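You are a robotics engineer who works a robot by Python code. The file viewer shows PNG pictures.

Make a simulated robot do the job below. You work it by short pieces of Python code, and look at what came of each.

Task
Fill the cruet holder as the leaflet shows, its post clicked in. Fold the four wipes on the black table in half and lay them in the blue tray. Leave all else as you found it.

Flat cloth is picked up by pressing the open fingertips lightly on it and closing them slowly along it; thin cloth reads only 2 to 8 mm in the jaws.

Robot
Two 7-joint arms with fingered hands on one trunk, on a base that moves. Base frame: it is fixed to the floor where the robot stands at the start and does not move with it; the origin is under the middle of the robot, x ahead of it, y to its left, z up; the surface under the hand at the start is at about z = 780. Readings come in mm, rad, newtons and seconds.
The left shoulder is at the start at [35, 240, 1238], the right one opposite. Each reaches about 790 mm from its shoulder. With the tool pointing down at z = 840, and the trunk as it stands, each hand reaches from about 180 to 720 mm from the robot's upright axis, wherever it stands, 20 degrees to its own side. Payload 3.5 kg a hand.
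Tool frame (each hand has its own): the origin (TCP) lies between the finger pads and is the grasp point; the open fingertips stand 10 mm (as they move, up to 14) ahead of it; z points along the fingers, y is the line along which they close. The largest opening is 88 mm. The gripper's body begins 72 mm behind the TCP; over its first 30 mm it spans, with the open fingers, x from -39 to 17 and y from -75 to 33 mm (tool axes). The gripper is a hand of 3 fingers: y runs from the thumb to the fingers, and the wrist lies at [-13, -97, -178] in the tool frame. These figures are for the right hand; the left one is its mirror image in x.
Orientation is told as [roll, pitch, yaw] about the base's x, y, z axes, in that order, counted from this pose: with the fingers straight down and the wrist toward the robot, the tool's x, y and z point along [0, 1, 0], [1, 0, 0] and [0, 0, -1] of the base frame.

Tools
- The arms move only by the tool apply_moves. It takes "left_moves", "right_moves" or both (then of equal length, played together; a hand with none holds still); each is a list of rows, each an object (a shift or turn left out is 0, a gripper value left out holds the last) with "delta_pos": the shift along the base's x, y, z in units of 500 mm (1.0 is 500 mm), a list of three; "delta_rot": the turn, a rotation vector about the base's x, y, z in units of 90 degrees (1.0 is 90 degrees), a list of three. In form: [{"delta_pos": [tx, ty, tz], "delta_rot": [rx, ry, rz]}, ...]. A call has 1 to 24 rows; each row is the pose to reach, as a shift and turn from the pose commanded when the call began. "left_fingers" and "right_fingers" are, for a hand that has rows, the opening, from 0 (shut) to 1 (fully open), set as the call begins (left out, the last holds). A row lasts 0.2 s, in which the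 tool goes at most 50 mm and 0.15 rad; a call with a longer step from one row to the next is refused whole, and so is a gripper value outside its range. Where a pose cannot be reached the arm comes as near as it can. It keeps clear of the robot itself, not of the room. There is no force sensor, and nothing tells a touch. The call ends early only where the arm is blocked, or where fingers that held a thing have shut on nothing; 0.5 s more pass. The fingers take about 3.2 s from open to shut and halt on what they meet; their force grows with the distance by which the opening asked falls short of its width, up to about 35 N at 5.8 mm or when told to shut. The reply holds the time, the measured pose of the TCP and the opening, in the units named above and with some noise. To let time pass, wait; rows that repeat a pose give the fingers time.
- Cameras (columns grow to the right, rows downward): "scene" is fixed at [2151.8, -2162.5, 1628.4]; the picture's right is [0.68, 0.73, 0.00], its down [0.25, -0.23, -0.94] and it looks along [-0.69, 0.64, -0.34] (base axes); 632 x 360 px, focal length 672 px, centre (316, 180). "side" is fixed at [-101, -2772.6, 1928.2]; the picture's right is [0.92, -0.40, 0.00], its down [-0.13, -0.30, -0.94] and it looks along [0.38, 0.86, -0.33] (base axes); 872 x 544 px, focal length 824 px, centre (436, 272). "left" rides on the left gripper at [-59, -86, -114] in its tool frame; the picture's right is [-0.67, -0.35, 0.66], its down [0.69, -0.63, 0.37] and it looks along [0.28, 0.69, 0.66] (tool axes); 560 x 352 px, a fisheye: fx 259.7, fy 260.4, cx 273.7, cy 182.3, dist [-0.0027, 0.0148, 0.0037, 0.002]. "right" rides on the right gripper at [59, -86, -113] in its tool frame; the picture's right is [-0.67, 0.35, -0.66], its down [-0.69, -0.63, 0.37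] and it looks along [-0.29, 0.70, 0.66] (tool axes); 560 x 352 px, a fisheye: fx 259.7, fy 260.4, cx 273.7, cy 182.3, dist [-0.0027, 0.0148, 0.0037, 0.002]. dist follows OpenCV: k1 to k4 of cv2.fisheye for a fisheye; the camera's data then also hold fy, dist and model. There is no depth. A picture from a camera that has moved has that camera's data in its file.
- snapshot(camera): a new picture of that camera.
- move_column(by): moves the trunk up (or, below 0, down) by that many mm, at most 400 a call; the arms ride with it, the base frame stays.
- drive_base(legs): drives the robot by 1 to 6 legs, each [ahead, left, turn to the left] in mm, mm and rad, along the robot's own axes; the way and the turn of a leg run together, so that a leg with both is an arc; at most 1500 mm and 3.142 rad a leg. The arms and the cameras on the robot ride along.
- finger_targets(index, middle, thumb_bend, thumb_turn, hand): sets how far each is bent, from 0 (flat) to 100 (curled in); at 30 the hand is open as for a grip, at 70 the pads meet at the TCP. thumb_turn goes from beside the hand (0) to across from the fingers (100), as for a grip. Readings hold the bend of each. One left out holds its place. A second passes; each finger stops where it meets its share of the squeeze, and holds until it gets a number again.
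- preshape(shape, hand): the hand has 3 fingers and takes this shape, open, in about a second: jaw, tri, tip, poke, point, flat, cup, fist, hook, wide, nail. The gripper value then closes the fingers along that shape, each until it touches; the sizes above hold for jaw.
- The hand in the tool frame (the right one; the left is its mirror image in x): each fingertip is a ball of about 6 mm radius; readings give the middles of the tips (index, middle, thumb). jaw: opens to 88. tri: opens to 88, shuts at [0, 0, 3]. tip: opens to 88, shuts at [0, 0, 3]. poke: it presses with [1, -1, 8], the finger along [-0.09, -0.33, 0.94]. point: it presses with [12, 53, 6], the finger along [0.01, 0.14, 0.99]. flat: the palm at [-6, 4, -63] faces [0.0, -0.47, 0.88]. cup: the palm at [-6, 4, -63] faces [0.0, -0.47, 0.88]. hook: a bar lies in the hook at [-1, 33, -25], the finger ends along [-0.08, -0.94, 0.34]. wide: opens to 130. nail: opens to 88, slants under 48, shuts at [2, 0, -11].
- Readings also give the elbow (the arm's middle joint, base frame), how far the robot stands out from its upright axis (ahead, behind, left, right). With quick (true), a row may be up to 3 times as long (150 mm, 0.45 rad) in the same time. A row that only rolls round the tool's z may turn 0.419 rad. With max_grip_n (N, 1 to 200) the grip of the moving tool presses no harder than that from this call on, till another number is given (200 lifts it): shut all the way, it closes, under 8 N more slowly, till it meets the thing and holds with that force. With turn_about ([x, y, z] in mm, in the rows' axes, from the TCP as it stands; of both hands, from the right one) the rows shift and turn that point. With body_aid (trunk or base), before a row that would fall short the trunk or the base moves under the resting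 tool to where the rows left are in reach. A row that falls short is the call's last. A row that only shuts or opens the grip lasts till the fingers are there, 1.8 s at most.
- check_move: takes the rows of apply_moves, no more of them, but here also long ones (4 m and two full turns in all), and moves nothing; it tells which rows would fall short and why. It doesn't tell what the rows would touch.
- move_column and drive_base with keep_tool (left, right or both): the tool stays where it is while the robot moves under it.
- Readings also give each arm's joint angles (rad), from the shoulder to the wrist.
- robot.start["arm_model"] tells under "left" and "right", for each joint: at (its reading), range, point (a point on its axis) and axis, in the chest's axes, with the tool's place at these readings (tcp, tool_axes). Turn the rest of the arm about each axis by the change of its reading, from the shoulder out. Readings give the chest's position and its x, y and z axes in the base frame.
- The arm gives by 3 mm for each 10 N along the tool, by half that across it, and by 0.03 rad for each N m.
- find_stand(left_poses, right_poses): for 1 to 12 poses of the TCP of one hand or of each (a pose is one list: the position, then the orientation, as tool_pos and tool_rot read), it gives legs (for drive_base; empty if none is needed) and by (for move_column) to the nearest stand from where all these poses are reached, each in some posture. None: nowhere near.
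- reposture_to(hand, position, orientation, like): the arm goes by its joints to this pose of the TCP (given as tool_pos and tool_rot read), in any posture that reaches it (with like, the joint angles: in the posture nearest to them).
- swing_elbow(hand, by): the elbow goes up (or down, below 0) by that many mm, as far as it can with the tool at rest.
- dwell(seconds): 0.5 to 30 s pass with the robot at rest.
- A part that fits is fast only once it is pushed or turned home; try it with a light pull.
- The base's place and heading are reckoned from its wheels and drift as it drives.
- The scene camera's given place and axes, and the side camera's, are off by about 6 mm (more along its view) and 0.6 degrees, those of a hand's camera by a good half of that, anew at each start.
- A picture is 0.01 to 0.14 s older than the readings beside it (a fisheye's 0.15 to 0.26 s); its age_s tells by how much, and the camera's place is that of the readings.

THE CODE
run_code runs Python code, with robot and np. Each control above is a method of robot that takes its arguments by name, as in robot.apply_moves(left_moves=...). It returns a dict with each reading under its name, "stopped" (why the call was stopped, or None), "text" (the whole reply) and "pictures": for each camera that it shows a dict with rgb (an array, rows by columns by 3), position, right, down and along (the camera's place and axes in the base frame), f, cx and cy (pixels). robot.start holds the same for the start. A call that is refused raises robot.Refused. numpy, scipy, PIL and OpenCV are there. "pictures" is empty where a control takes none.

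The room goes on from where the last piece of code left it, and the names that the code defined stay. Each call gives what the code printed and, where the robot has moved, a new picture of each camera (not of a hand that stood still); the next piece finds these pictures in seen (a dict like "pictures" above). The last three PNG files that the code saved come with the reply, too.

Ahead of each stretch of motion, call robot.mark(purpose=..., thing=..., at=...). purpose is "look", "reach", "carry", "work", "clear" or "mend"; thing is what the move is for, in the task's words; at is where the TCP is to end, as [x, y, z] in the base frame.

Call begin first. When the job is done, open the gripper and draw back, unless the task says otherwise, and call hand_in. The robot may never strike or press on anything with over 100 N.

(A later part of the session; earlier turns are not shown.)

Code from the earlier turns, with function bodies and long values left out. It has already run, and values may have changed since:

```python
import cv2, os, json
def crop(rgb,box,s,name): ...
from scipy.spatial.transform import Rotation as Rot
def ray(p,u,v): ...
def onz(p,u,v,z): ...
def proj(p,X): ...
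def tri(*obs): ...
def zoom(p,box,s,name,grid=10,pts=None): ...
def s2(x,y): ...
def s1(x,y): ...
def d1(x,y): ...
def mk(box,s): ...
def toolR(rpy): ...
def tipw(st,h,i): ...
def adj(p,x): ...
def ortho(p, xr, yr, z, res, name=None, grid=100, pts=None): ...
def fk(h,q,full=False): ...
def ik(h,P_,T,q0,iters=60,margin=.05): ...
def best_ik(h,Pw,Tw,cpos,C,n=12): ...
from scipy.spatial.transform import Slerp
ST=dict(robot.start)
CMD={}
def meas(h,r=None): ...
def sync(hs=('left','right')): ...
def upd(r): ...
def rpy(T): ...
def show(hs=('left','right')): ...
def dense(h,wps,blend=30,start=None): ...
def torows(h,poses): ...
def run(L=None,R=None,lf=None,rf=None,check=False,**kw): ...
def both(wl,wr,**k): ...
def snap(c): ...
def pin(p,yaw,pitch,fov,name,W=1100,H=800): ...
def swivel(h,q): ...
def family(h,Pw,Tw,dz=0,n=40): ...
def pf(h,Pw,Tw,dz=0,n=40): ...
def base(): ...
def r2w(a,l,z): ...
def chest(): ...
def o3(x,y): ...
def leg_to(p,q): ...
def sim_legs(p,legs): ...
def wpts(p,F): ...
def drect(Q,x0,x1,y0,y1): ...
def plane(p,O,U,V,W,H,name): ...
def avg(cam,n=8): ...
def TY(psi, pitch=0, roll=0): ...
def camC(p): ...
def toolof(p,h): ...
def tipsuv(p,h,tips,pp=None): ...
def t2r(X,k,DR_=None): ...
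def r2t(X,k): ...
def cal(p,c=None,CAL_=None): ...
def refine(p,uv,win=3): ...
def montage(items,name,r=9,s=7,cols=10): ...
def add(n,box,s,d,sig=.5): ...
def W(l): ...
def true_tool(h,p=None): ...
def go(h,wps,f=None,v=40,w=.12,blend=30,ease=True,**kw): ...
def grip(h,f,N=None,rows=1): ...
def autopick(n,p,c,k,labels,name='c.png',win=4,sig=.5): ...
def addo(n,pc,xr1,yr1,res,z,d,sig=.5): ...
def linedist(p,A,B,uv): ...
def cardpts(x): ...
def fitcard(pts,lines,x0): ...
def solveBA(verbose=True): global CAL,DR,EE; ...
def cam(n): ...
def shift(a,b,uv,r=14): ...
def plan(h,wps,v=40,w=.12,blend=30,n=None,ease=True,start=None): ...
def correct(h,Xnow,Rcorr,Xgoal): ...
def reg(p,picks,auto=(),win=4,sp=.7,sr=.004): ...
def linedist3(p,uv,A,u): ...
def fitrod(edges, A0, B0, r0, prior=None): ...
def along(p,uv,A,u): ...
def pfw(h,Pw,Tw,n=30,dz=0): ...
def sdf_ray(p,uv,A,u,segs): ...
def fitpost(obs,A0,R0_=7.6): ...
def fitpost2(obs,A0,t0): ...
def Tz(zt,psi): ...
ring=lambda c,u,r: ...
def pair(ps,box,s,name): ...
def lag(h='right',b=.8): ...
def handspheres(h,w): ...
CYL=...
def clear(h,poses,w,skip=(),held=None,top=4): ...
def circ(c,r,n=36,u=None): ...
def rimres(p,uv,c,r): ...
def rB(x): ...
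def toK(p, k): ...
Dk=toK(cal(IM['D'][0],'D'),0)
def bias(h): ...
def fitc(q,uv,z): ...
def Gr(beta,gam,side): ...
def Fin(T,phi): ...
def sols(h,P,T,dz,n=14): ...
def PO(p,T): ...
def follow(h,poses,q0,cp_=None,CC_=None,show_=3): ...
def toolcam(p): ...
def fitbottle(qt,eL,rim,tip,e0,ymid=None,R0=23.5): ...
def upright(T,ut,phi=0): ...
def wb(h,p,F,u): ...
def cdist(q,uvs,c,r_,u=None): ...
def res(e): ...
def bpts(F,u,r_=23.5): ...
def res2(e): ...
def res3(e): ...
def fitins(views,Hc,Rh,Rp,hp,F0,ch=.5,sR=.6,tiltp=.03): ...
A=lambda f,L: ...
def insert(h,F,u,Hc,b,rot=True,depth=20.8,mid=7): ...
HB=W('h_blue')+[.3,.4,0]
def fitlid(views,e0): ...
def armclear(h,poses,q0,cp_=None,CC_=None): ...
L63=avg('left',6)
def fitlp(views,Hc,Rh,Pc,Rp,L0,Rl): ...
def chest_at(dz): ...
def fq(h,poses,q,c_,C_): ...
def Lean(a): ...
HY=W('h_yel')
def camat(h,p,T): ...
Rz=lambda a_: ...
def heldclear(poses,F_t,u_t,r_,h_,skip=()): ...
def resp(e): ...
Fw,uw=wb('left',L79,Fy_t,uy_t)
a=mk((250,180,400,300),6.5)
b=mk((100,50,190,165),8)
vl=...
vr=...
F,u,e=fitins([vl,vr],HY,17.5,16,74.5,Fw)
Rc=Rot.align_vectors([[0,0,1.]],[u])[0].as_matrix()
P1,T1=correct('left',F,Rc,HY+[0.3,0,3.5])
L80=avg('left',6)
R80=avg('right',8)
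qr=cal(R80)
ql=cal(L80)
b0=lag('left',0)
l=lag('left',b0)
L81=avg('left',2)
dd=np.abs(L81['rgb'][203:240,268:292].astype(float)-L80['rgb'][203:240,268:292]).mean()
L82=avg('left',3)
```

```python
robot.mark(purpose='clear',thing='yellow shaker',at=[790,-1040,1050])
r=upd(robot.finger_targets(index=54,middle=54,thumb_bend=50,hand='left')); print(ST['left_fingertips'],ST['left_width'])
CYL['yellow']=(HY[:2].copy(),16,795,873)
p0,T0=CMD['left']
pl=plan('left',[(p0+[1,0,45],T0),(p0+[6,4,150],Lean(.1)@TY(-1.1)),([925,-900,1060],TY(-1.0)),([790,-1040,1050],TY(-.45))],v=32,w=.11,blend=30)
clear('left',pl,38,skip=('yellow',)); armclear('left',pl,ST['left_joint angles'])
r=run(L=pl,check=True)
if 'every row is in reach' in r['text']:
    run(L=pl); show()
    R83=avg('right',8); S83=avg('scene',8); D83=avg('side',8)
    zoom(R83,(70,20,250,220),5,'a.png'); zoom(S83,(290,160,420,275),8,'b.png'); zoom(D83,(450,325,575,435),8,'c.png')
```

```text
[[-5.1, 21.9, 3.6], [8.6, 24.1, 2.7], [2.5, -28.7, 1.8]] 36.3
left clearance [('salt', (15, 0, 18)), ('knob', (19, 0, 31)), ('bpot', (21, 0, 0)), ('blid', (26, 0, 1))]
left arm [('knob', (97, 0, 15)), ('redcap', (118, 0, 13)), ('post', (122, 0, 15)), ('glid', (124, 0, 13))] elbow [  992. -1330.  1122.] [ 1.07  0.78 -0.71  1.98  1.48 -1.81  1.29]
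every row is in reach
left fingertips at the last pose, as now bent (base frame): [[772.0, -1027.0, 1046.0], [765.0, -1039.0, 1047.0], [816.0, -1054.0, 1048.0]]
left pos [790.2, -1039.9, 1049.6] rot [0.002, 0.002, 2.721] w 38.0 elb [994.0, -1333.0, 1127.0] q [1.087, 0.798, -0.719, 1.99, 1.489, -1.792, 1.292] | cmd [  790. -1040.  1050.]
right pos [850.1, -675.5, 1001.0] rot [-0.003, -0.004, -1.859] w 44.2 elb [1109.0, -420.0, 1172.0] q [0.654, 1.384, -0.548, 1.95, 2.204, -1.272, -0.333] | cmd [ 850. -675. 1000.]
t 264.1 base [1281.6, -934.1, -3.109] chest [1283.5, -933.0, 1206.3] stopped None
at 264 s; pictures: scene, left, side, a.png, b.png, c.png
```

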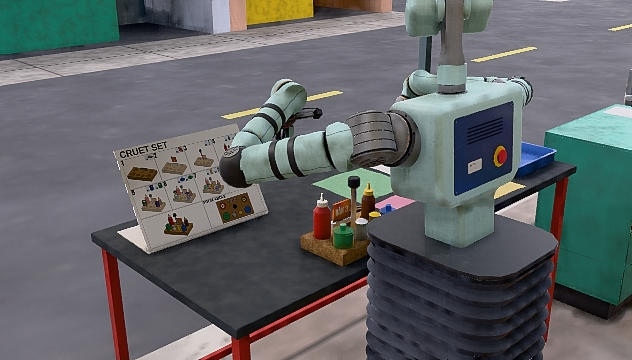

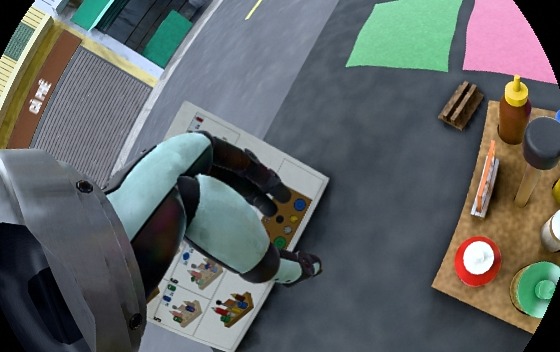

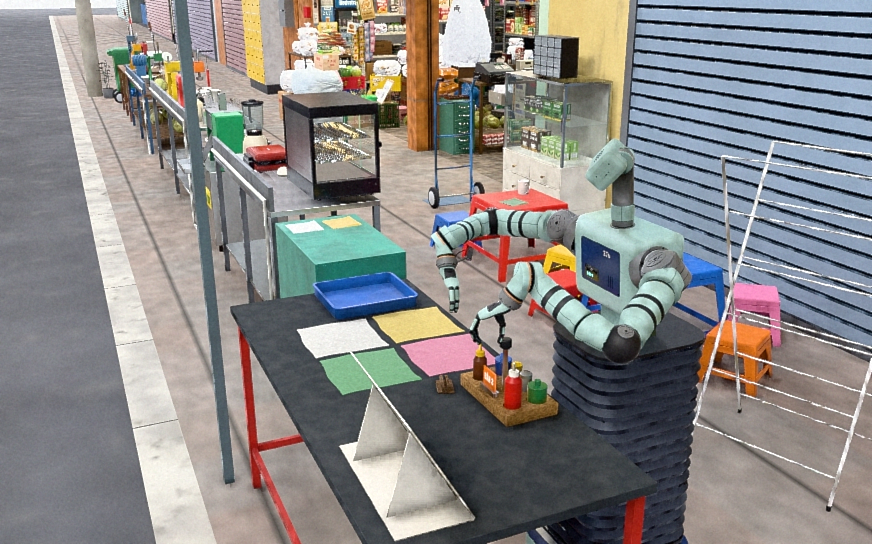

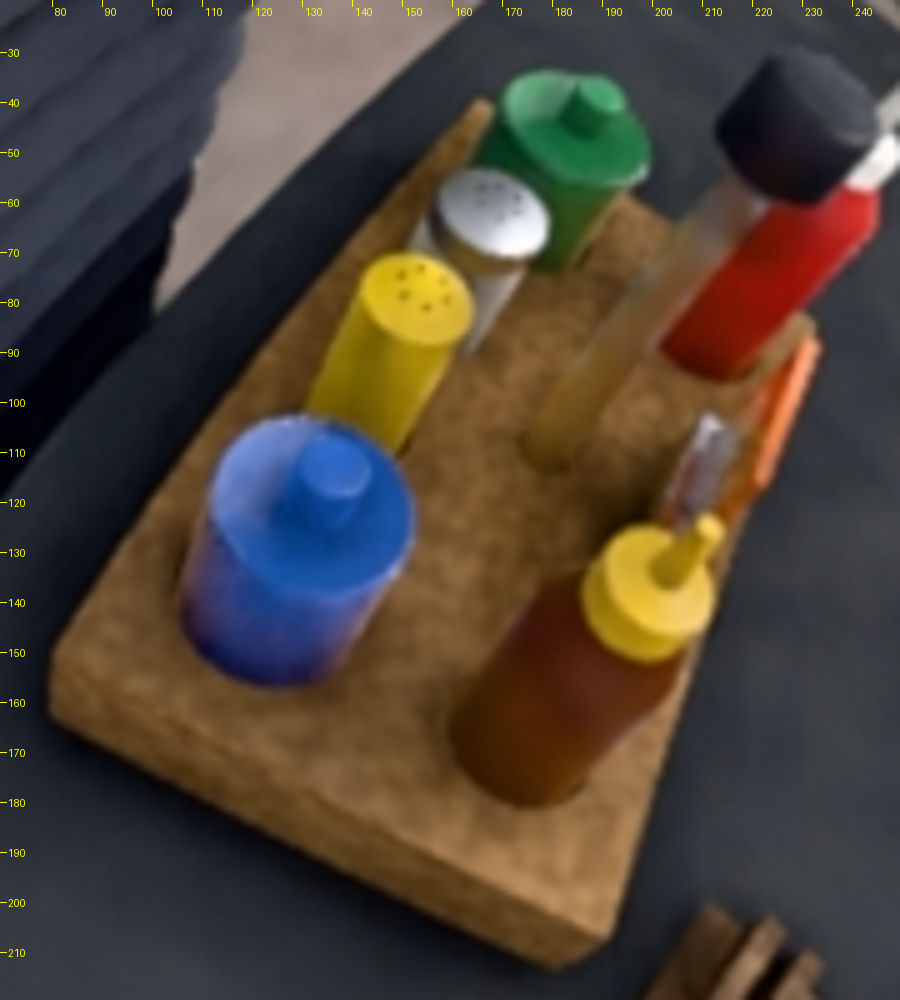

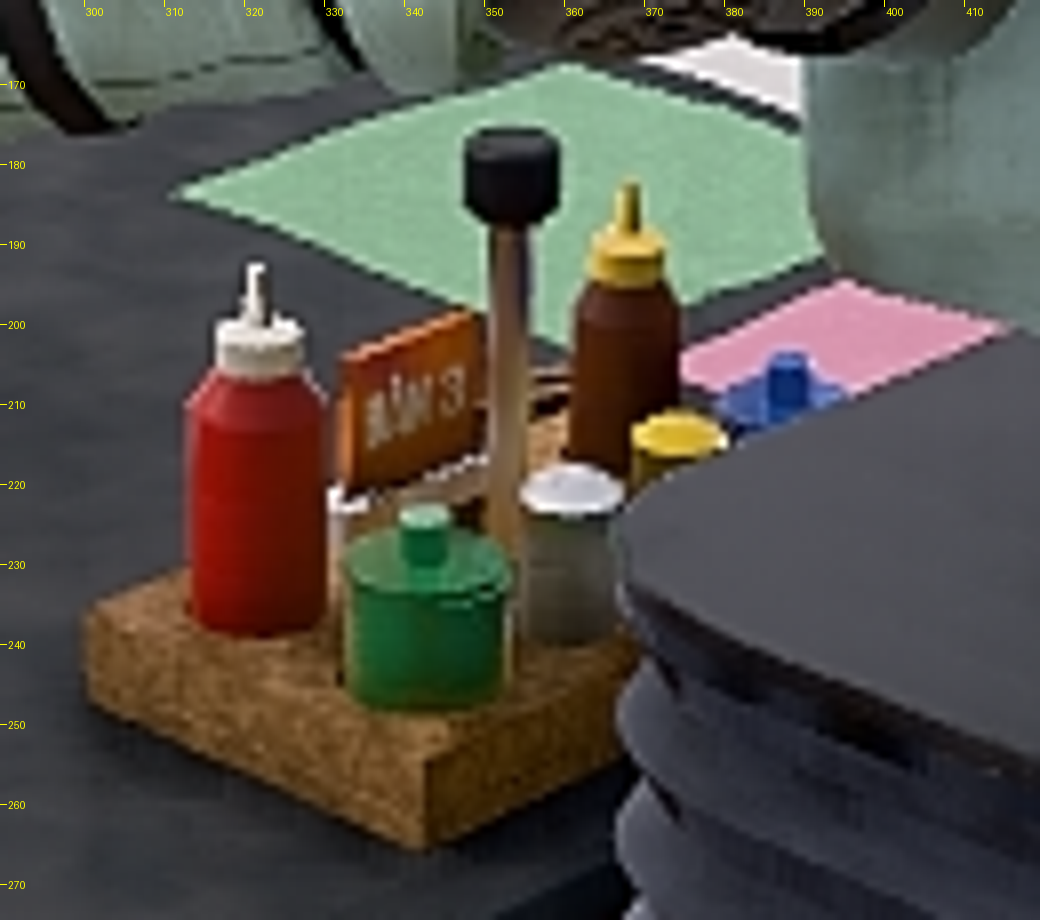

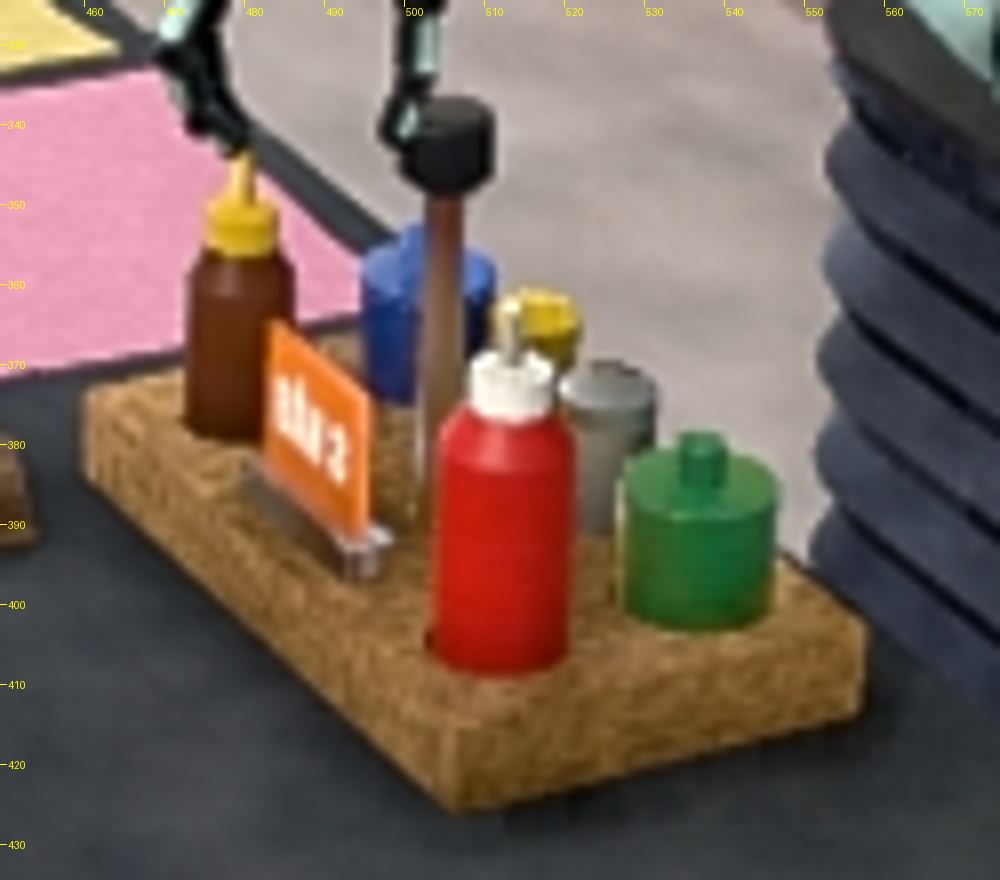

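```python
qd=dict(Dk); qd['rgb']=D83['rgb']
for k in('w_00','w_01','w_11','w_10','g_01','g_10','green_c1','green_c3','y_00','y_01','y_11','y_10','p_01','p_11','p_10','pink_c1','T_10','T_01'): print(k,W(k))
ortho(qd,(380,1120),(-760,220),781,1.0,'a.png',grid=100)
zoom(qd,(295,260,435,330),8,'b.png')
q=cal(L63); ortho(q,(380,1120),(-760,220),781,1.0,'c.png',grid=100)
```

```text
w_00 [ 483.09 -410.59  780.48]
w_01 [ 480.34 -159.85  780.73]
w_11 [ 733.38 -159.7   780.56]
w_10 [ 736.88 -409.96  780.48]
g_01 [ 488.46 -434.53  780.55]
g_10 [ 744.31 -684.05  780.58]
green_c1 [ 490.99 -684.83  780.12]
green_c3 [ 740.94 -434.56  780.65]
y_00 [ 763.12 -402.11  780.38]
y_01 [ 760.15 -150.82  780.62]
y_11 [1013.38 -151.05  780.64]
y_10 [1016.74 -401.96  780.63]
p_01 [ 767.95 -426.62  780.49]
p_11 [1021.19 -426.28  780.82]
p_10 [1024.42 -676.47  780.55]
pink_c1 [ 771.13 -675.94  781.31]
T_10 [ 1067.91 -1413.56   775.46]
T_01 [304.54 167.84 773.87]
at 264 s; pictures: a.png, b.png, c.png
```

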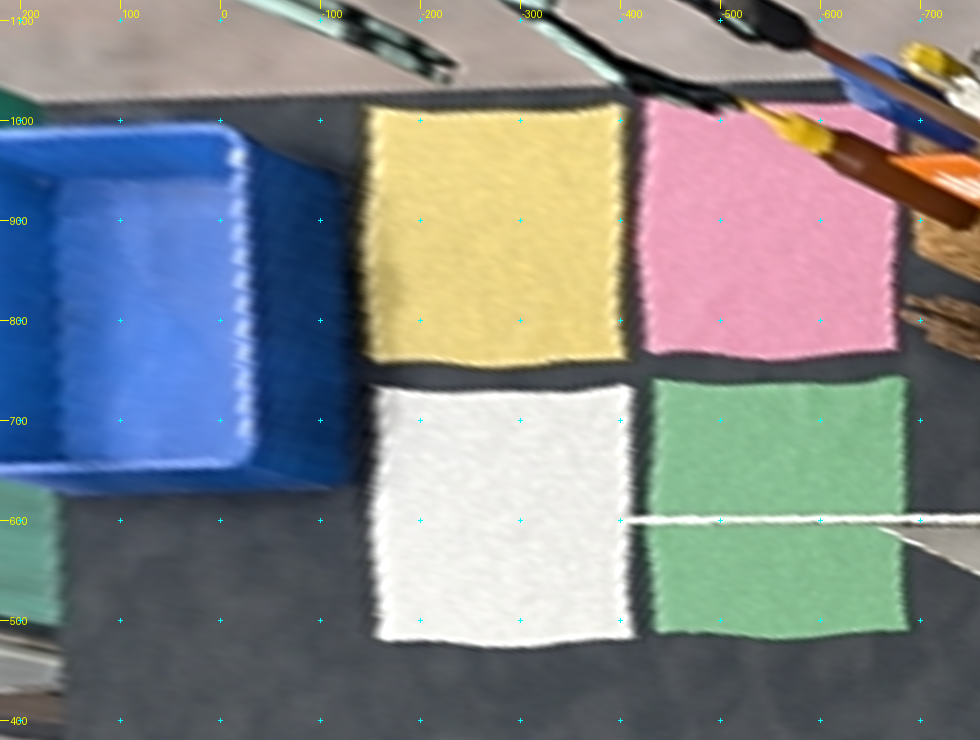

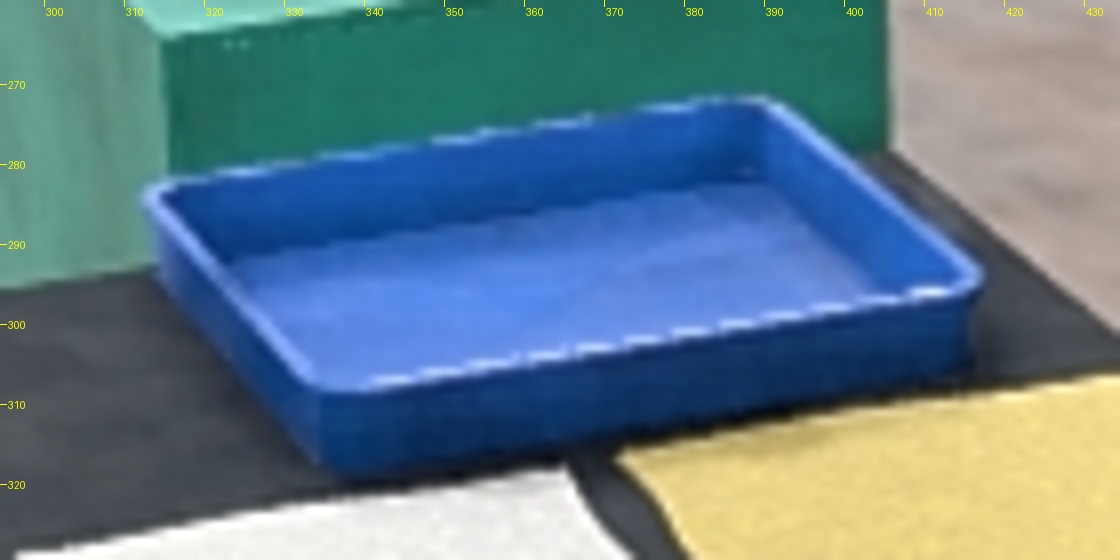

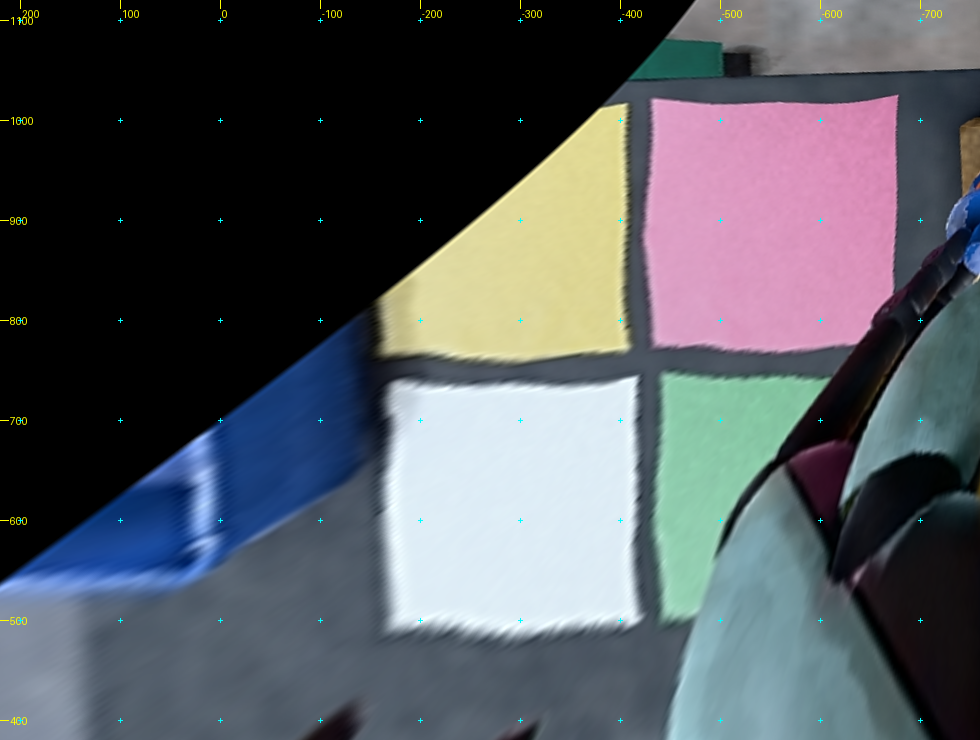

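```python
WP={'green':['green_c1','g_10','green_c3','g_01'],'pink':['pink_c1','p_10','p_11','p_01'],'white':['w_00','w_10','w_11','w_01'],'yellow':['y_00','y_10','y_11','y_01']}
WC={k:np.array([W(l) for l in v]) for k,v in WP.items()}   # far-left, near-left, near-right, far-right
def pinch(C,ins=26):
    l=(C[0]+C[1])/2; r=(C[2]+C[3])/2; u=(r-l)/np.linalg.norm(r-l); return l+ins*u,r-ins*u
TWL=TY(-.25); TWR=TY(.25)
def chest_b(dz,by):
    c_,C_=chest_at(dz); return c_+np.array([-.0326,.9995,0])*(by+934.1),C_
def simarm(h,seq,q):
    # seq: list of (pos,T,dz,by); straight lines between
    out=[]
    for (p0,T0,d0,b0),(p1,T1,d1,b1) in zip(seq[:-1],seq[1:]):
        S=Slerp([0,1],Rot.from_matrix([T0,T1])); worst=0
        for t in np.linspace(0,1,14):
            c_,C_=chest_b(d0+t*(d1-d0),b0+t*(b1-b0)); q,ep,er=ik(h,C_.T@(p0+t*(p1-p0)-c_),C_.T@S(t).as_matrix(),q); worst=max(worst,ep)
        print('  ',h,p1.round(),d1,'err',round(worst,1),end=' '); armclear1(h,(p1,T1),q,c_,C_)
    return q
def armclear1(h,pose,q,c_,C_):
    pts=c_+fk(h,q,True)[2]@C_.T; X=np.r_[np.linspace(pts[1],pts[3],8),np.linspace(pts[3],pts[5],8)]; r_=np.r_[[60]*8,np.linspace(55,48,8)]; best=(999,'')
    for n,(c,r,z0,z1) in CYL.items():
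        a_=np.linalg.norm(X[:,:2]-c,axis=1)-r;b_=np.maximum(z0-X[:,2],X[:,2]-z1)
        d=(np.minimum(np.maximum(a_,b_),0)+np.hypot(np.maximum(a_,0),np.maximum(b_,0))-r_).min(); best=min(best,(round(float(d)),n))
    print(best,'elb',pts[3].round(),q)
by=-300; sh=np.array([-.0326,.9995,0])*(by+934.1); A3=lambda p,z:np.array([p[0],p[1],z],float)
for i,(h,T) in enumerate((('left',TWL),('right',TWR))):
    g=pinch(WC['green'])[i]; pk=pinch(WC['pink'])[i]; ty=15+(-100,100)[i]
    seq=[(CMD[h][0]+sh,CMD[h][1],-40,by),(A3(g,1000)+[60,0,0],T,-40,by),(A3(g,860)+[60,0,0],T,-180,by),(A3(g,789),T,-180,by),(A3(g,950),T,-180,by),(np.array([660,ty,900.]),T,-180,by),(np.array([775,ty,795.]),T,-180,by),
         (np.array([790,ty,900.]),T,-180,by),(np.array([790,ty,990.]),T,-90,by),(A3(pk,870),T,-90,by),(A3(pk,789),T,-90,by),(A3(pk,950),T,-90,by),(np.array([810,ty,900.]),T,-90,by),(np.array([925,ty,795.]),T,-90,by)]
    simarm(h,seq,np.array(ST[h+'_joint angles']))
```

```text
left [ 677. -658. 1000.] -40 err 0.0 (152, 'knob') elb [1039. -768. 1114.] [ 0.83  1.01 -0.44  1.48  1.48 -1.42  0.56]
   left [ 677. -658.  860.] -180 err 0.2 (33, 'browncap') elb [1026. -801.  968.] [ 0.82  1.19 -0.32  1.75  1.55 -1.45  0.71]
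   left [ 617. -658.  789.] -180 err 0.2 (4, 'browncap') elb [ 986. -758.  928.] [ 0.91  0.97 -0.4   1.42  1.38 -1.31  0.48]
   left [ 617. -658.  950.] -180 err 0.2 (50, 'browncap') elb [ 960. -767. 1009.] [ 1.19  1.11 -0.39  1.44  1.68 -1.67  0.67]
   left [660. -85. 900.] -180 err 0.2 (305, 'bpot') elb [ 915. -354. 1056.] [ 1.93 -0.22 -0.93  0.52  1.17 -1.49  1.33]
   left [775. -85. 795.] -180 err 0.2 (283, 'bpot') elb [ 906. -403.  959.] [ 1.56 -0.13 -1.15  1.19  1.07 -1.8   1.86]
   left [790. -85. 900.] -180 err 0.2 (293, 'bpot') elb [ 896. -396. 1003.] [ 1.71 -0.12 -0.97  1.3   1.31 -2.11  1.98]
   left [790. -85. 990.] -90 err 0.1 (364, 'browncap') elb [ 932. -397. 1116.] [ 1.62 -0.14 -1.    1.15  1.24 -1.91  1.82]
   left [ 897. -650.  870.] -90 err 0.1 (142, 'browncap') elb [1187. -845. 1180.] [ 0.1   1.72 -0.46  2.34  0.93 -0.74  1.16]
   left [ 897. -650.  789.] -90 err 0.1 (94, 'blid') elb [1194. -841. 1092.] [ 0.09  1.44 -0.57  2.19  0.74 -0.77  1.07]
   left [ 897. -650.  950.] -90 err 0.1 (201, 'browncap') elb [1184. -805. 1301.] [ 0.14  2.14 -0.4   2.41  1.1  -0.48  1.2 ]
   left [810. -85. 900.] -90 err 6.6 (343, 'bpot') elb [ 987. -384. 1008.] [ 1.19 -0.32 -0.84  1.17  0.72 -1.91  1.63]
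   left [925. -85. 795.] -90 err 0.2 (321, 'bpot') elb [1045. -402.  937.] [ 0.85 -0.32 -1.19  1.33  0.55 -1.93  1.86]
   right [ 675. -461. 1000.] -40 err 0.2 (412, 'browncap') elb [ 917. -177. 1171.] [ 1.54  0.04 -1.07  0.87  1.18 -1.42  1.32]
   right [ 675. -461.  860.] -180 err 0.2 (353, 'browncap') elb [ 854. -151. 1000.] [ 1.64  0.17 -1.03  1.23  1.21 -1.69  1.58]
   right [ 615. -461.  789.] -180 err 0.2 (361, 'brown') elb [ 871. -188.  986.] [ 1.63  0.04 -1.08  0.77  1.07 -1.29  1.25]
   right [ 615. -461.  950.] -180 err 0.2 (406, 'browncap') elb [ 859. -187. 1066.] [ 1.86  0.12 -0.91  0.84  1.32 -1.62  1.28]
   right [660. 115. 900.] -180 err 0.2 (695, 'bpot') elb [1027.  208. 1023.] [ 0.78  1.42 -0.28  1.56  1.83 -1.33  0.39]
   right [775. 115. 795.] -180 err 0.3 (700, 'bpot') elb [1135.  235. 1028.] [-0.04  1.52  0.08  1.94  1.58 -0.87  0.39]
   right [790. 115. 900.] -180 err 0.2 (702, 'bpot') elb [1154.  237. 1063.] [-0.29  1.57  0.61  2.01  1.86 -1.14  0.44]
   right [790. 115. 990.] -90 err 0.2 (743, 'bpot') elb [1153.  227. 1218.] [-0.01  1.81  0.02  1.9   1.91 -0.85  0.34]
   right [ 895. -452.  870.] -90 err 0.2 (360, 'bpot') elb [ 933. -135.  999.] [ 1.17  0.08 -1.23  1.79  1.12 -2.16  2.18]
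   right [ 895. -452.  789.] -90 err 0.1 (329, 'bpot') elb [ 946. -129.  979.] [ 1.11  0.08 -1.39  1.65  0.88 -1.87  2.1 ]
   right [ 895. -452.  950.] -90 err 0.1 (390, 'browncap') elb [ 919. -150. 1031.] [ 1.28  0.05 -1.07  1.86  1.43 -2.46  2.33]
   right [810. 115. 900.] -90 err 0.1 (743, 'bpot') elb [1177.  229. 1080.] [-0.03  1.33  0.1   1.94  1.57 -1.1   0.4 ]
   right [925. 115. 795.] -90 err 0.3 (747, 'bpot') elb [1292.  200. 1033.] [-0.48  1.06  0.2   2.09  1.29 -0.89  0.19]
at 264 s; pictures: none, as the robot has not moved
```

```python
bA,bB,dz=-470,-255,-90
shA=np.array([-.0326,.9995,0])*(bA+934.1); shB=np.array([-.0326,.9995,0])*(bB-bA)
for i,(h,sg) in enumerate((('left',-1),('right',1))):
    T=TY(.25*sg); Tp=TY(.25*sg,.25); Tm=TY(.25*sg,-.25)
    g=pinch(WC['green'])[i]; pk=pinch(WC['pink'])[i]; wh=pinch(WC['white'])[i]; ye=pinch(WC['yellow'])[i]; ty=15+(-100,100)[i]
    V=lambda x,z:np.array([x,ty,z],float)
    seq=[(CMD[h][0]+shA,CMD[h][1],-40,bA),(A3(g,920)+[20,0,0],T,-40,bA),(A3(g,870)+[20,0,0],T,dz,bA),(A3(g,789),T,dz,bA),(A3(g,960)+[40,60,0],T,dz,bA),(A3(g,960)+[40,60,0]+shB,T,dz,bB),
         (V(660,900),Tp,dz,bB),(V(770,797),Tp,dz,bB),(V(800,900),T,dz,bB),
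         (A3(pk,870),T,dz,bB),(A3(pk,789),T,dz,bB),(A3(pk,950),T,dz,bB),(V(925,910),Tm,dz,bB),(V(810,797),Tm,dz,bB),(V(780,900),T,dz,bB),(A3(wh,789),T,dz,bB),(A3(ye,789),T,dz,bB),(A3(ye,950),T,dz,bB)]
    simarm(h,seq,np.array(ST[h+'_joint angles']))
```

```text
left [ 637. -658.  920.] -40 err 0.0 (65, 'knob') elb [ 978. -835. 1078.] [ 0.99  0.62 -0.71  1.29  1.12 -1.3   0.8 ]
   left [ 637. -658.  870.] -90 err 0.0 (11, 'knob') elb [ 970. -846. 1019.] [ 1.    0.66 -0.69  1.4   1.12 -1.35  0.86]
   left [ 617. -658.  789.] -90 err 0.1 (9, 'browncap') elb [ 968. -814.  996.] [ 0.98  0.54 -0.74  1.11  0.99 -1.07  0.68]
   left [ 657. -598.  960.] -90 err 0.1 (36, 'knob') elb [ 943. -825. 1051.] [ 1.15  0.63 -0.68  1.55  1.25 -1.68  1.13]
   left [ 650. -384.  960.] -90 err 0.0 (164, 'browncap') elb [ 936. -610. 1051.] [ 1.15  0.63 -0.68  1.55  1.25 -1.68  1.13]
   left [660. -85. 900.] -90 err 0.1 (371, 'browncap') elb [ 937. -375. 1055.] [ 1.39 -0.12 -1.    0.87  0.59 -1.29  1.45]
   left [770. -85. 797.] -90 err 0.2 (326, 'bpot') elb [ 979. -403.  969.] [ 1.06 -0.1  -1.19  1.19  0.37 -1.47  1.73]
   left [800. -85. 900.] -90 err 0.2 (350, 'bpot') elb [ 974. -379.  989.] [ 1.12 -0.19 -0.85  1.37  0.8  -2.    1.65]
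   left [ 897. -650.  870.] -90 err 0.1 (142, 'browncap') elb [1263. -759. 1001.] [-0.2   1.02  0.24  2.23  1.38 -1.35  0.53]
   left [ 897. -650.  789.] -90 err 0.1 (94, 'blid') elb [1273. -725.  957.] [-0.19  0.84  0.11  2.08  1.18 -1.2   0.33]
   left [ 897. -650.  950.] -90 err 0.1 (201, 'browncap') elb [1248. -785. 1056.] [-0.19  1.21  0.42  2.29  1.62 -1.45  0.68]
   left [925. -85. 910.] -90 err 19.5 (358, 'bpot') elb [ 992. -364.  978.] [ 1.06 -0.25 -0.93  1.59  1.4  -2.62  2.23]
   left [810. -85. 797.] -90 err 0.1 (358, 'bpot') elb [ 969. -372. 1000.] [ 1.18 -0.19 -1.02  1.01  0.97 -1.69  1.55]
   left [780. -85. 900.] -90 err 0.0 (352, 'bpot') elb [ 947. -390. 1022.] [ 1.26 -0.1  -0.96  1.29  0.92 -1.88  1.69]
   left [ 610. -384.  789.] -90 err 0.0 (182, 'browncap') elb [ 941. -570. 1011.] [ 1.09  0.47 -0.92  1.06  0.97 -1.05  0.85]
   left [ 890. -376.  789.] -90 err 0.0 (107, 'bpot') elb [1080. -678.  941.] [ 0.54  0.76 -0.98  2.26  0.69 -1.7   1.58]
   left [ 890. -376.  950.] -90 err 6.4 (353, 'bpot') elb [1129. -385.  882.] [ 0.37 -0.35 -0.2   2.46  0.89 -2.81  1.01]
   right [ 635. -461.  920.] -40 err 0.0 (386, 'browncap') elb [ 922. -213. 1104.] [ 1.2   0.4  -0.98  1.14  1.06 -1.27  1.07]
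   right [ 635. -461.  870.] -90 err 0.0 (369, 'browncap') elb [ 909. -201. 1045.] [ 1.22  0.45 -0.96  1.26  1.06 -1.34  1.14]
   right [ 615. -461.  789.] -90 err 0.2 (361, 'brown') elb [ 917. -236. 1022.] [ 1.19  0.32 -1.02  0.93  0.94 -1.04  0.97]
   right [ 655. -401.  960.] -90 err 0.2 (448, 'browncap') elb [ 913. -134. 1084.] [ 1.25  0.7  -0.87  1.56  1.3  -1.56  1.22]
   right [ 648. -186.  960.] -90 err 0.2 (643, 'browncap') elb [ 906.   80. 1084.] [ 1.25  0.7  -0.87  1.56  1.3  -1.56  1.22]
   right [660. 115. 900.] -90 err 0.2 (779, 'bpot') elb [1062.  246. 1085.] [ 0.63  1.29 -0.59  1.59  1.37 -0.67  0.36]
   right [770. 115. 797.] -90 err 0.2 (782, 'bpot') elb [1151.  261. 1046.] [ 0.13  1.26 -0.43  1.82  0.88 -0.45  0.57]
   right [800. 115. 900.] -90 err 0.3 (781, 'bpot') elb [1134.  277. 1166.] [ 0.29  1.65 -0.44  2.04  1.42 -0.76  0.66]
   right [ 895. -452.  870.] -90 err 0.2 (360, 'bpot') elb [ 955. -133.  990.] [ 1.15 -0.09 -1.17  1.6   1.02 -2.14  2.08]
   right [ 895. -452.  789.] -90 err 0.1 (329, 'bpot') elb [ 964. -127.  975.] [ 1.1  -0.08 -1.34  1.46  0.83 -1.84  2.02]
   right [ 895. -452.  950.] -90 err 0.1 (390, 'browncap') elb [ 952. -154. 1009.] [ 1.21 -0.15 -0.98  1.67  1.24 -2.47  2.18]
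   right [925. 115. 910.] -90 err 22.0 (785, 'bpot') elb [1223.  271. 1070.] [-0.26  1.25  0.35  2.32  1.7  -1.6   0.77]
   right [810. 115. 797.] -90 err 0.1 (781, 'bpot') elb [1129.  224.  983.] [ 0.22  0.98 -0.14  1.81  1.39 -1.51  0.54]
   right [780. 115. 900.] -90 err 0.1 (781, 'bpot') elb [1135.  241. 1009.] [ 0.2   1.07  0.06  1.96  1.47 -1.44  0.54]
   right [ 607. -186.  789.] -90 err 0.1 (619, 'brown') elb [944.   0. 972.] [ 0.96  0.3  -0.55  1.06  0.77 -1.2   0.7 ]
   right [ 887. -177.  789.] -90 err 0.0 (597, 'bpot') elb [1137.   81.  871.] [ 0.23  0.42 -0.68  2.24  0.58 -1.79  1.19]
   right [ 887. -177.  950.] -90 err 3.7 (595, 'bpot') elb [1125. -139.  881.] [ 0.35 -0.35 -0.26  2.46  0.87 -2.81  1.05]
at 264 s; pictures: none, as the robot has not moved
```

```python
g=pinch(WC['green']); print(g)
robot.mark(purpose='reach',thing='green wipe',at=[616,-560,789])
b_old=np.array(ST['robot x, y, heading']); rel={h:(Rz(-b_old[2])@(CMD[h][0]-[*b_old[:2],0]),Rz(-b_old[2])@CMD[h][1]) for h in CMD}
def drive(legs):
    b0_=np.array(ST['robot x, y, heading']); rel={h:(Rz(-b0_[2])@(CMD[h][0]-[*b0_[:2],0]),Rz(-b0_[2])@CMD[h][1]) for h in CMD}
    r=upd(robot.drive_base(legs=legs)); b1=np.array(ST['robot x, y, heading']); print('stopped',r['stopped'],b1)
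    for h in CMD: CMD[h]=(Rz(b1[2])@rel[h][0]+[*b1[:2],0],Rz(b1[2])@rel[h][1])
    return r
drive([[0,-380,0]]); show()
L84=avg('left',4); R84=avg('right',4)
P=np.concatenate([WC[k] for k in WC])
for nm,p in(('a.png',L84),('b.png',R84)):
    q=cal(p); zoom(q,(0,0,560,352),2,nm,grid=50,pts=proj(q,P))
```

```text
(array([ 617.34, -658.44,  780.37]), array([ 615.01, -460.54,  780.57]))
stopped None [1271.1  -557.9    -3.11]
left pos [779.8, -666.0, 1050.0] rot [0.003, 0.002, 2.724] w 38.0 elb [985.0, -960.0, 1127.0] q [1.087, 0.796, -0.719, 1.99, 1.489, -1.792, 1.29] | cmd [ 779.39 -663.31 1050.  ]
right pos [838.9, -301.6, 1000.6] rot [-0.003, -0.004, -1.857] w 44.2 elb [1096.0, -47.0, 1172.0] q [0.654, 1.384, -0.548, 1.95, 2.204, -1.272, -0.333] | cmd [ 839.76 -298.37 1000.  ]
t 267.0 base [1271.1, -557.9, -3.11] chest [1273.1, -557.5, 1206.3] stopped None
at 267 s; pictures: scene, right, left, side, a.png, b.png
```

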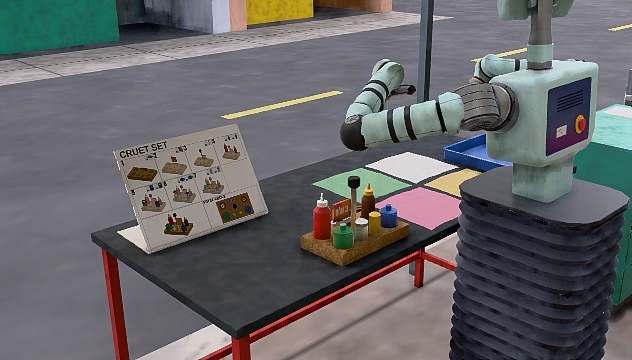

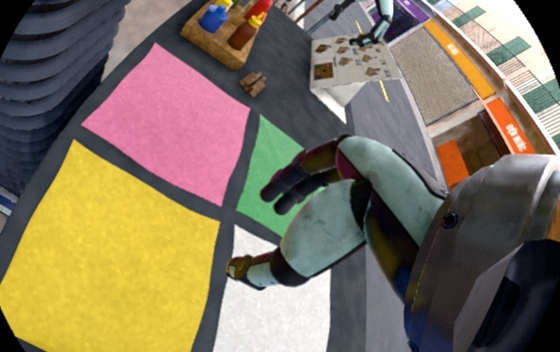

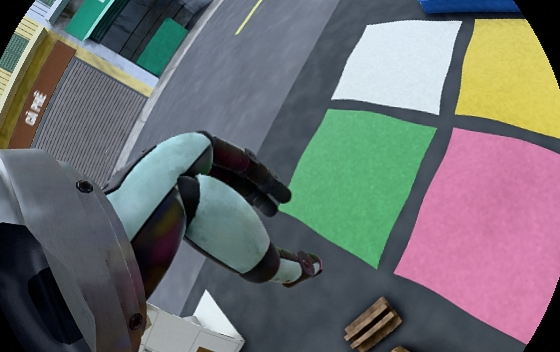

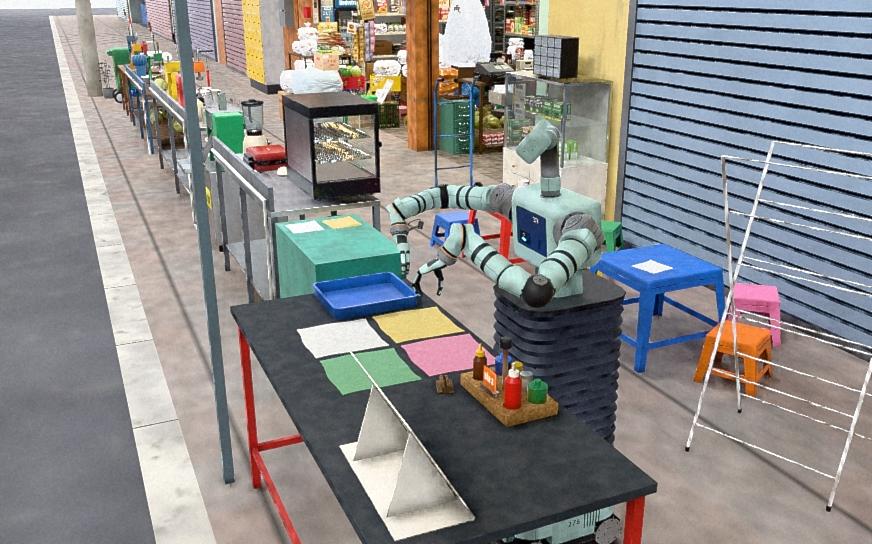

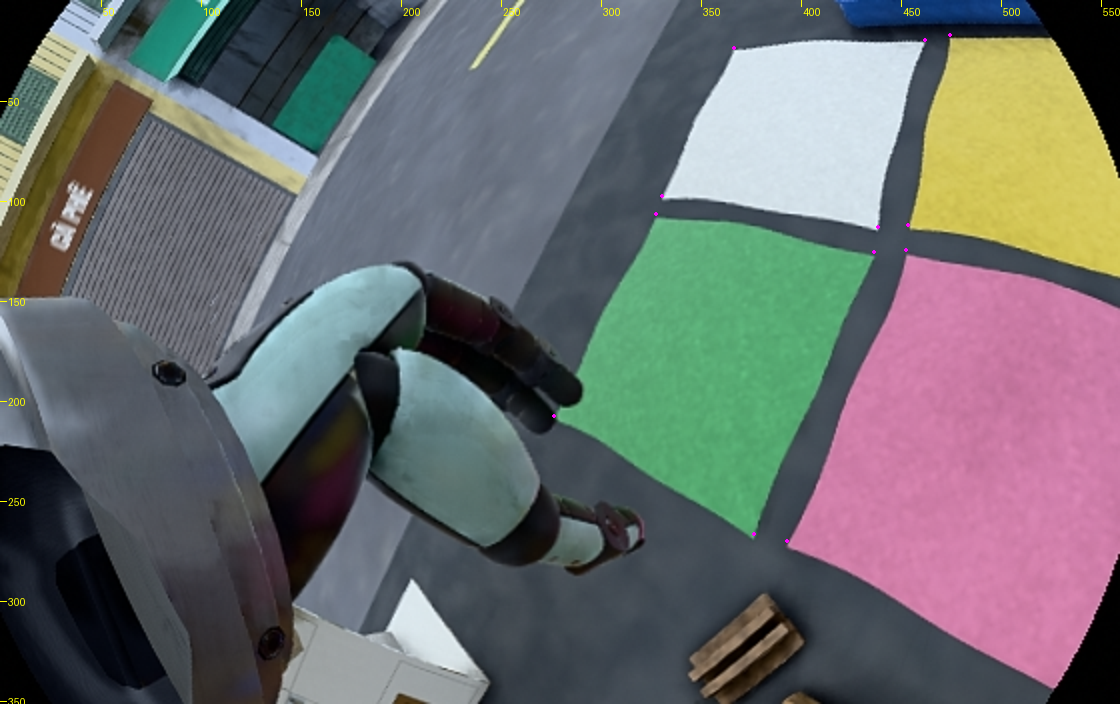

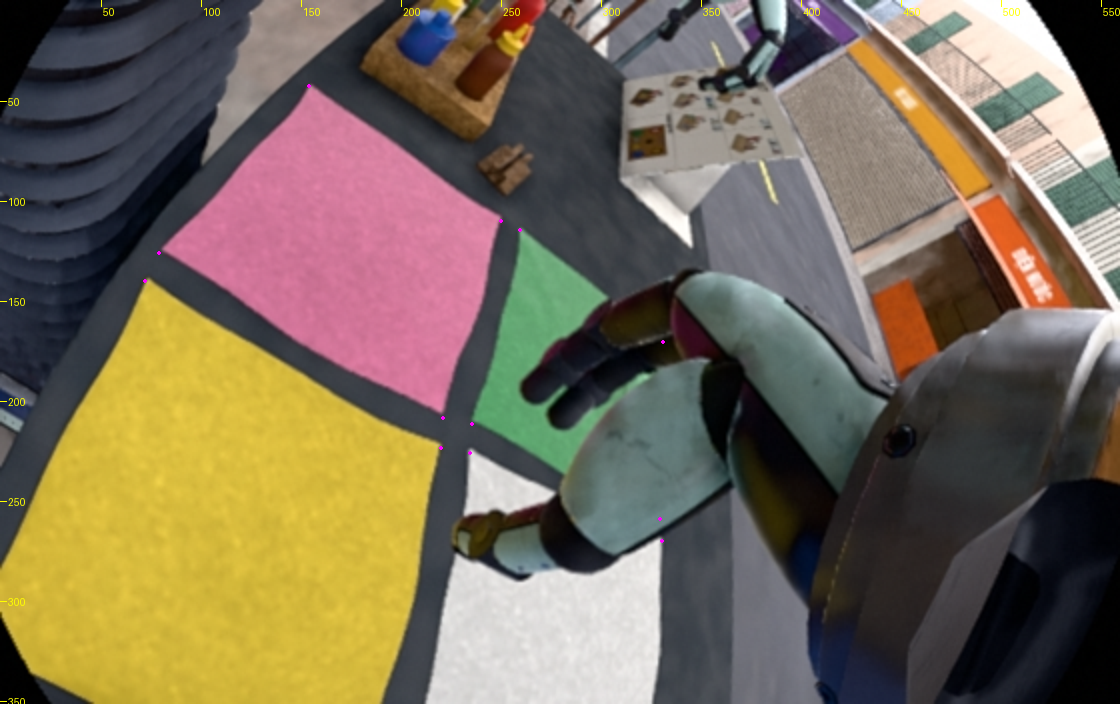

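```python
CMD['left']=(CMD['left'][0]+[.2,-2.7,0],Rz(.002)@CMD['left'][1]); CMD['right']=(CMD['right'][0]+[-.9,-2.7,0],Rz(.002)@CMD['right'][1])
cp,CC=chest()
def wmask(im,name):
    hsv=cv2.cvtColor(im,cv2.COLOR_RGB2HSV).astype(int); h_,s_,v_=hsv[...,0],hsv[...,1],hsv[...,2]
    return {'green':(h_>50)&(h_<82)&(s_>70)&(v_>100),'pink':(h_>155)&(s_>50)&(v_>130),'yellow':(h_>18)&(h_<34)&(s_>80)&(v_>130),'white':(s_<40)&(v_>150)}[name]
def edges(p,name,z=781):
    C=WC[name]; xr=(int(C[:,0].min()-18),int(C[:,0].max()+15)); yr=(int(C[:,1].min()-12),int(C[:,1].max()+14))
    im=ortho(p,xr,yr,z,1.0); m=wmask(im,name); xs=np.arange(xr[1],xr[0],-1.); ys=np.arange(yr[1],yr[0],-1.)
    out=[]
    for y in np.linspace(C[:,1].min()+25,C[:,1].max()-25,5):
        j=np.argmin(abs(ys-y)); k=np.where(m[:,j])[0]
        if len(k): out.append((round(y),xs[k[-1]],xs[k[0]],(xs[k[-1]]+xs[k[0]])/2,xs[k[0]]-xs[k[-1]]+1))
    i=np.argmin(abs(xs-C[:,0].mean())); k=np.where(m[i])[0]
    print(name,'y, far, near, mid, len\n',np.array(out),'\n  sides at mid',ys[k[-1]],ys[k[0]])
ql=cal(L84); qr=cal(R84)
edges(ql,'green'); edges(ql,'white'); edges(qr,'pink'); edges(qr,'yellow')
ortho(ql,(440,1060),(-740,-110),781,.7,'a.png',grid=100,pts=np.concatenate([WC[k] for k in WC]))
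```

```text
green y, far, near, mid, len
 [[-660.   515.   741.   628.   227. ]
 [-610.   488.   737.   612.5  250. ]
 [-560.   484.   739.   611.5  256. ]
 [-510.   489.   737.   613.   249. ]
 [-460.   492.   741.   616.5  250. ]] 
  sides at mid -685.0 -432.0
white y, far, near, mid, len
 [[-386.   485.   732.   608.5  248. ]
 [-335.   480.   728.   604.   249. ]
 [-285.   476.   730.   603.   255. ]
 [-235.   481.   728.   604.5  248. ]
 [-185.   483.   732.   607.5  250. ]] 
  sides at mid -412.0 -158.0
pink y, far, near, mid, len
 [[-651.   772.  1019.   895.5  248. ]
 [-601.   768.  1015.   891.5  248. ]
 [-551.   764.  1017.   890.5  254. ]
 [-501.   768.  1015.   891.5  248. ]
 [-451.   771.  1019.   895.   249. ]] 
  sides at mid -677.0 -424.0
yellow y, far, near, mid, len
 [[-377.   764.  1011.   887.5  248. ]
 [-327.   760.  1007.   883.5  248. ]
 [-276.   756.  1008.   882.   253. ]
 [-226.   760.  1007.   883.5  248. ]
 [-176.   872.   995.   933.5  124. ]] 
  sides at mid -402.0 -171.0
at 267 s; pictures: a.png
```

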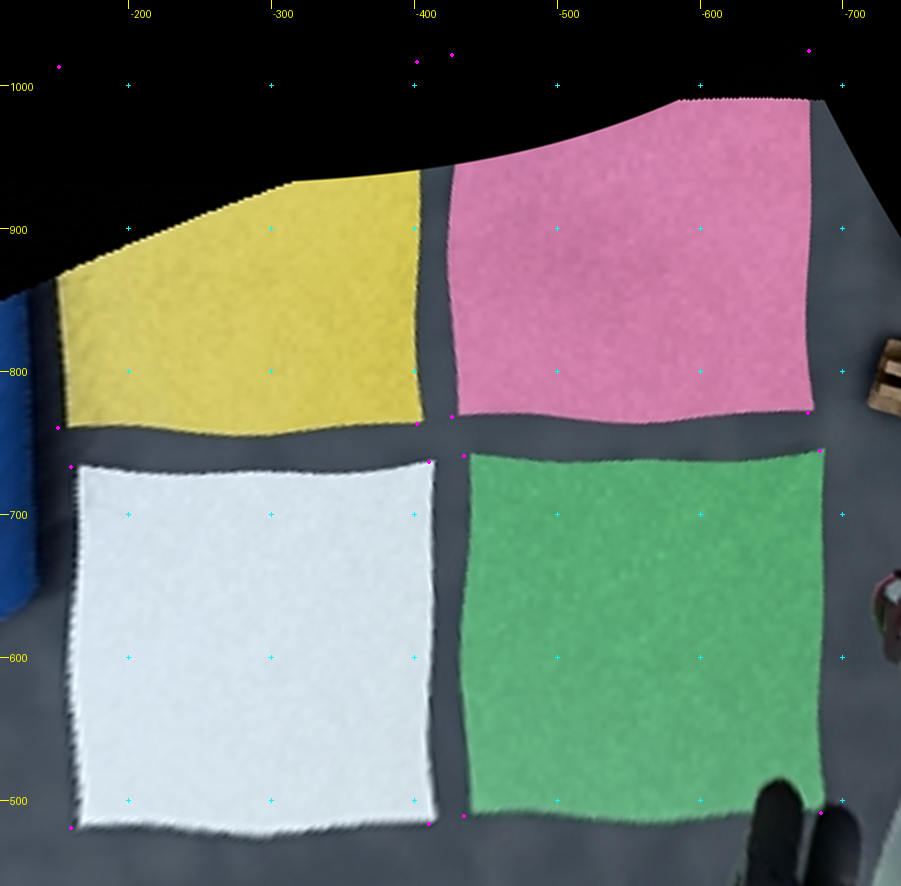

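```python
GL_,GR_=np.array([617.5,-659,0]),np.array([616.5,-462,0])
TWL=TY(-.22,.02); TWR=TY(.22,.02)
wl=[(GL_+[25,0,900],TWL),(GL_+[0,0,815],TWL)]; wr=[(GR_+[30,20,905],TWR),(GR_+[0,0,815],TWR)]
b_=both(wl,wr,v=36,w=.12,blend=40); print(len(b_['L']))
fl=b_['L']+[(GL_+[0,0,789],TWL)]; fr=b_['R']+[(GR_+[0,0,789],TWR)]
clear('left',fl,44); armclear('left',fl,ST['left_joint angles']); armclear('right',fr,ST['right_joint angles'])
def handgap(pl_,pr_,w=44):
    SL=handspheres('left',w);SR=handspheres('right',w); m=999
    for (p,T),(q,U) in zip(pl_,pr_):
        X=p+SL[:,:3]@T.T;Y=q+SR[:,:3]@U.T; m=min(m,(np.linalg.norm(X[:,None]-Y[None],axis=2)-SL[:,3,None]-SR[None,:,3]).min())
    print('hand gap',round(m))
handgap(fl,fr); run(L=fl,R=fr,check=True)
```

```text
14
left clearance [('browncap', (140, 14, 37)), ('brown', (148, 14, 37)), ('card', (189, 14, 37)), ('knob', (215, 6, 37))]
left arm [('knob', (43, 9, 7)), ('browncap', (49, 14, 11)), ('post', (73, 9, 7)), ('brown', (91, 14, 11))] elbow [ 964. -796. 1059.] [ 1.08  0.21 -0.9   0.61  0.86 -0.78  0.68]
right arm [('table', (138, 14, 15)), ('brown', (355, 14, 15)), ('browncap', (355, 14, 15)), ('bpot', (390, 14, 15))] elbow [ 952. -297. 1056.] [ 1.04  0.36 -0.98  0.77  0.92 -0.8   0.72]
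hand gap 64
every row is in reach
left fingertips at the last pose, as now bent (base frame): [[595.0, -651.0, 786.0], [593.0, -665.0, 786.0], [646.0, -668.0, 786.0]]
right fingertips at the last pose, as now bent (base frame): [[590.0, -476.0, 788.0], [587.0, -462.0, 788.0], [644.0, -457.0, 787.0]]
at 267 s; pictures: scene, side
```

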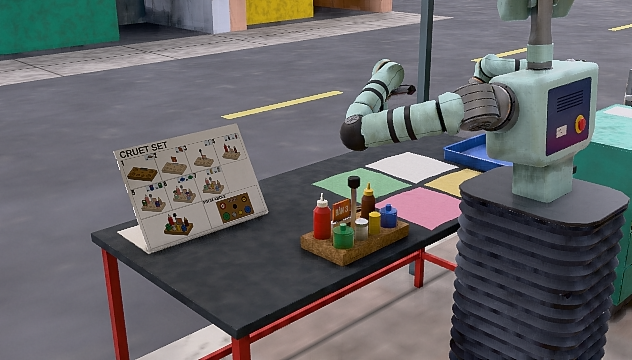

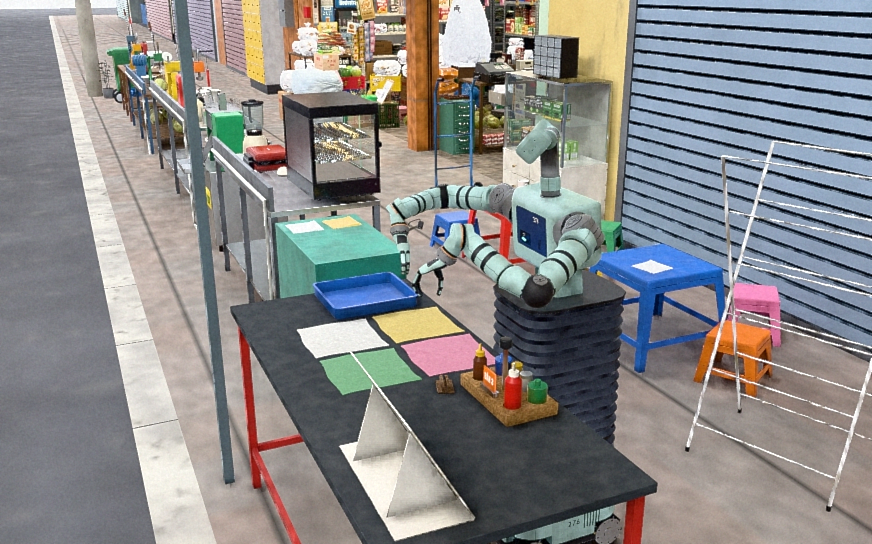

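```python
wl=[(GL_+[20,0,900],TWL),(GL_+[0,0,840],TWL),(GL_+[0,0,800],TWL)]; wr=[(GR_+[25,15,905],TWR),(GR_+[0,0,840],TWR),(GR_+[0,0,800],TWR)]
b_=both(wl,wr,v=34,w=.12,blend=30)
run(**b_,lf=.52,rf=.52); show(); print(ST['left_fingertips'],ST['right_fingertips'])
bl,br=lag('left',0),lag('right',0); print(bl,br)
L85=avg('left',4); R85=avg('right',4)
for nm,p in(('a.png',L85),('b.png',R85)):
    q=cal(p); zoom(q,(0,0,560,352),2,nm,grid=50,pts=proj(q,np.concatenate([WC[k] for k in WC])))
```

```text
left pos [618.1, -660.7, 800.0] rot [0.002, -0.018, 2.951] w 44.6 elb [967.0, -811.0, 1057.0] q [1.065, 0.255, -0.878, 0.719, 0.845, -0.866, 0.731] | cmd [ 617.5 -659.   800. ]
right pos [616.2, -464.0, 801.6] rot [-0.004, -0.026, -2.883] w 45.5 elb [954.0, -287.0, 1057.0] q [1.028, 0.391, -0.951, 0.866, 0.904, -0.86, 0.761] | cmd [ 616.5 -462.   800. ]
t 270.7 base [1271.1, -558.0, -3.11] chest [1271.9, -559.6, 1206.3] stopped None
[[-4.8, 29.3, 3.7], [9.0, 29.6, 3.9], [0.2, -29.3, 1.6]] [[5.3, 28.2, 3.4], [-9.4, 29.2, 2.9], [0.3, -30.0, 2.2]]
0.0 1.6
at 271 s; pictures: scene, right, left, side, a.png, b.png
```

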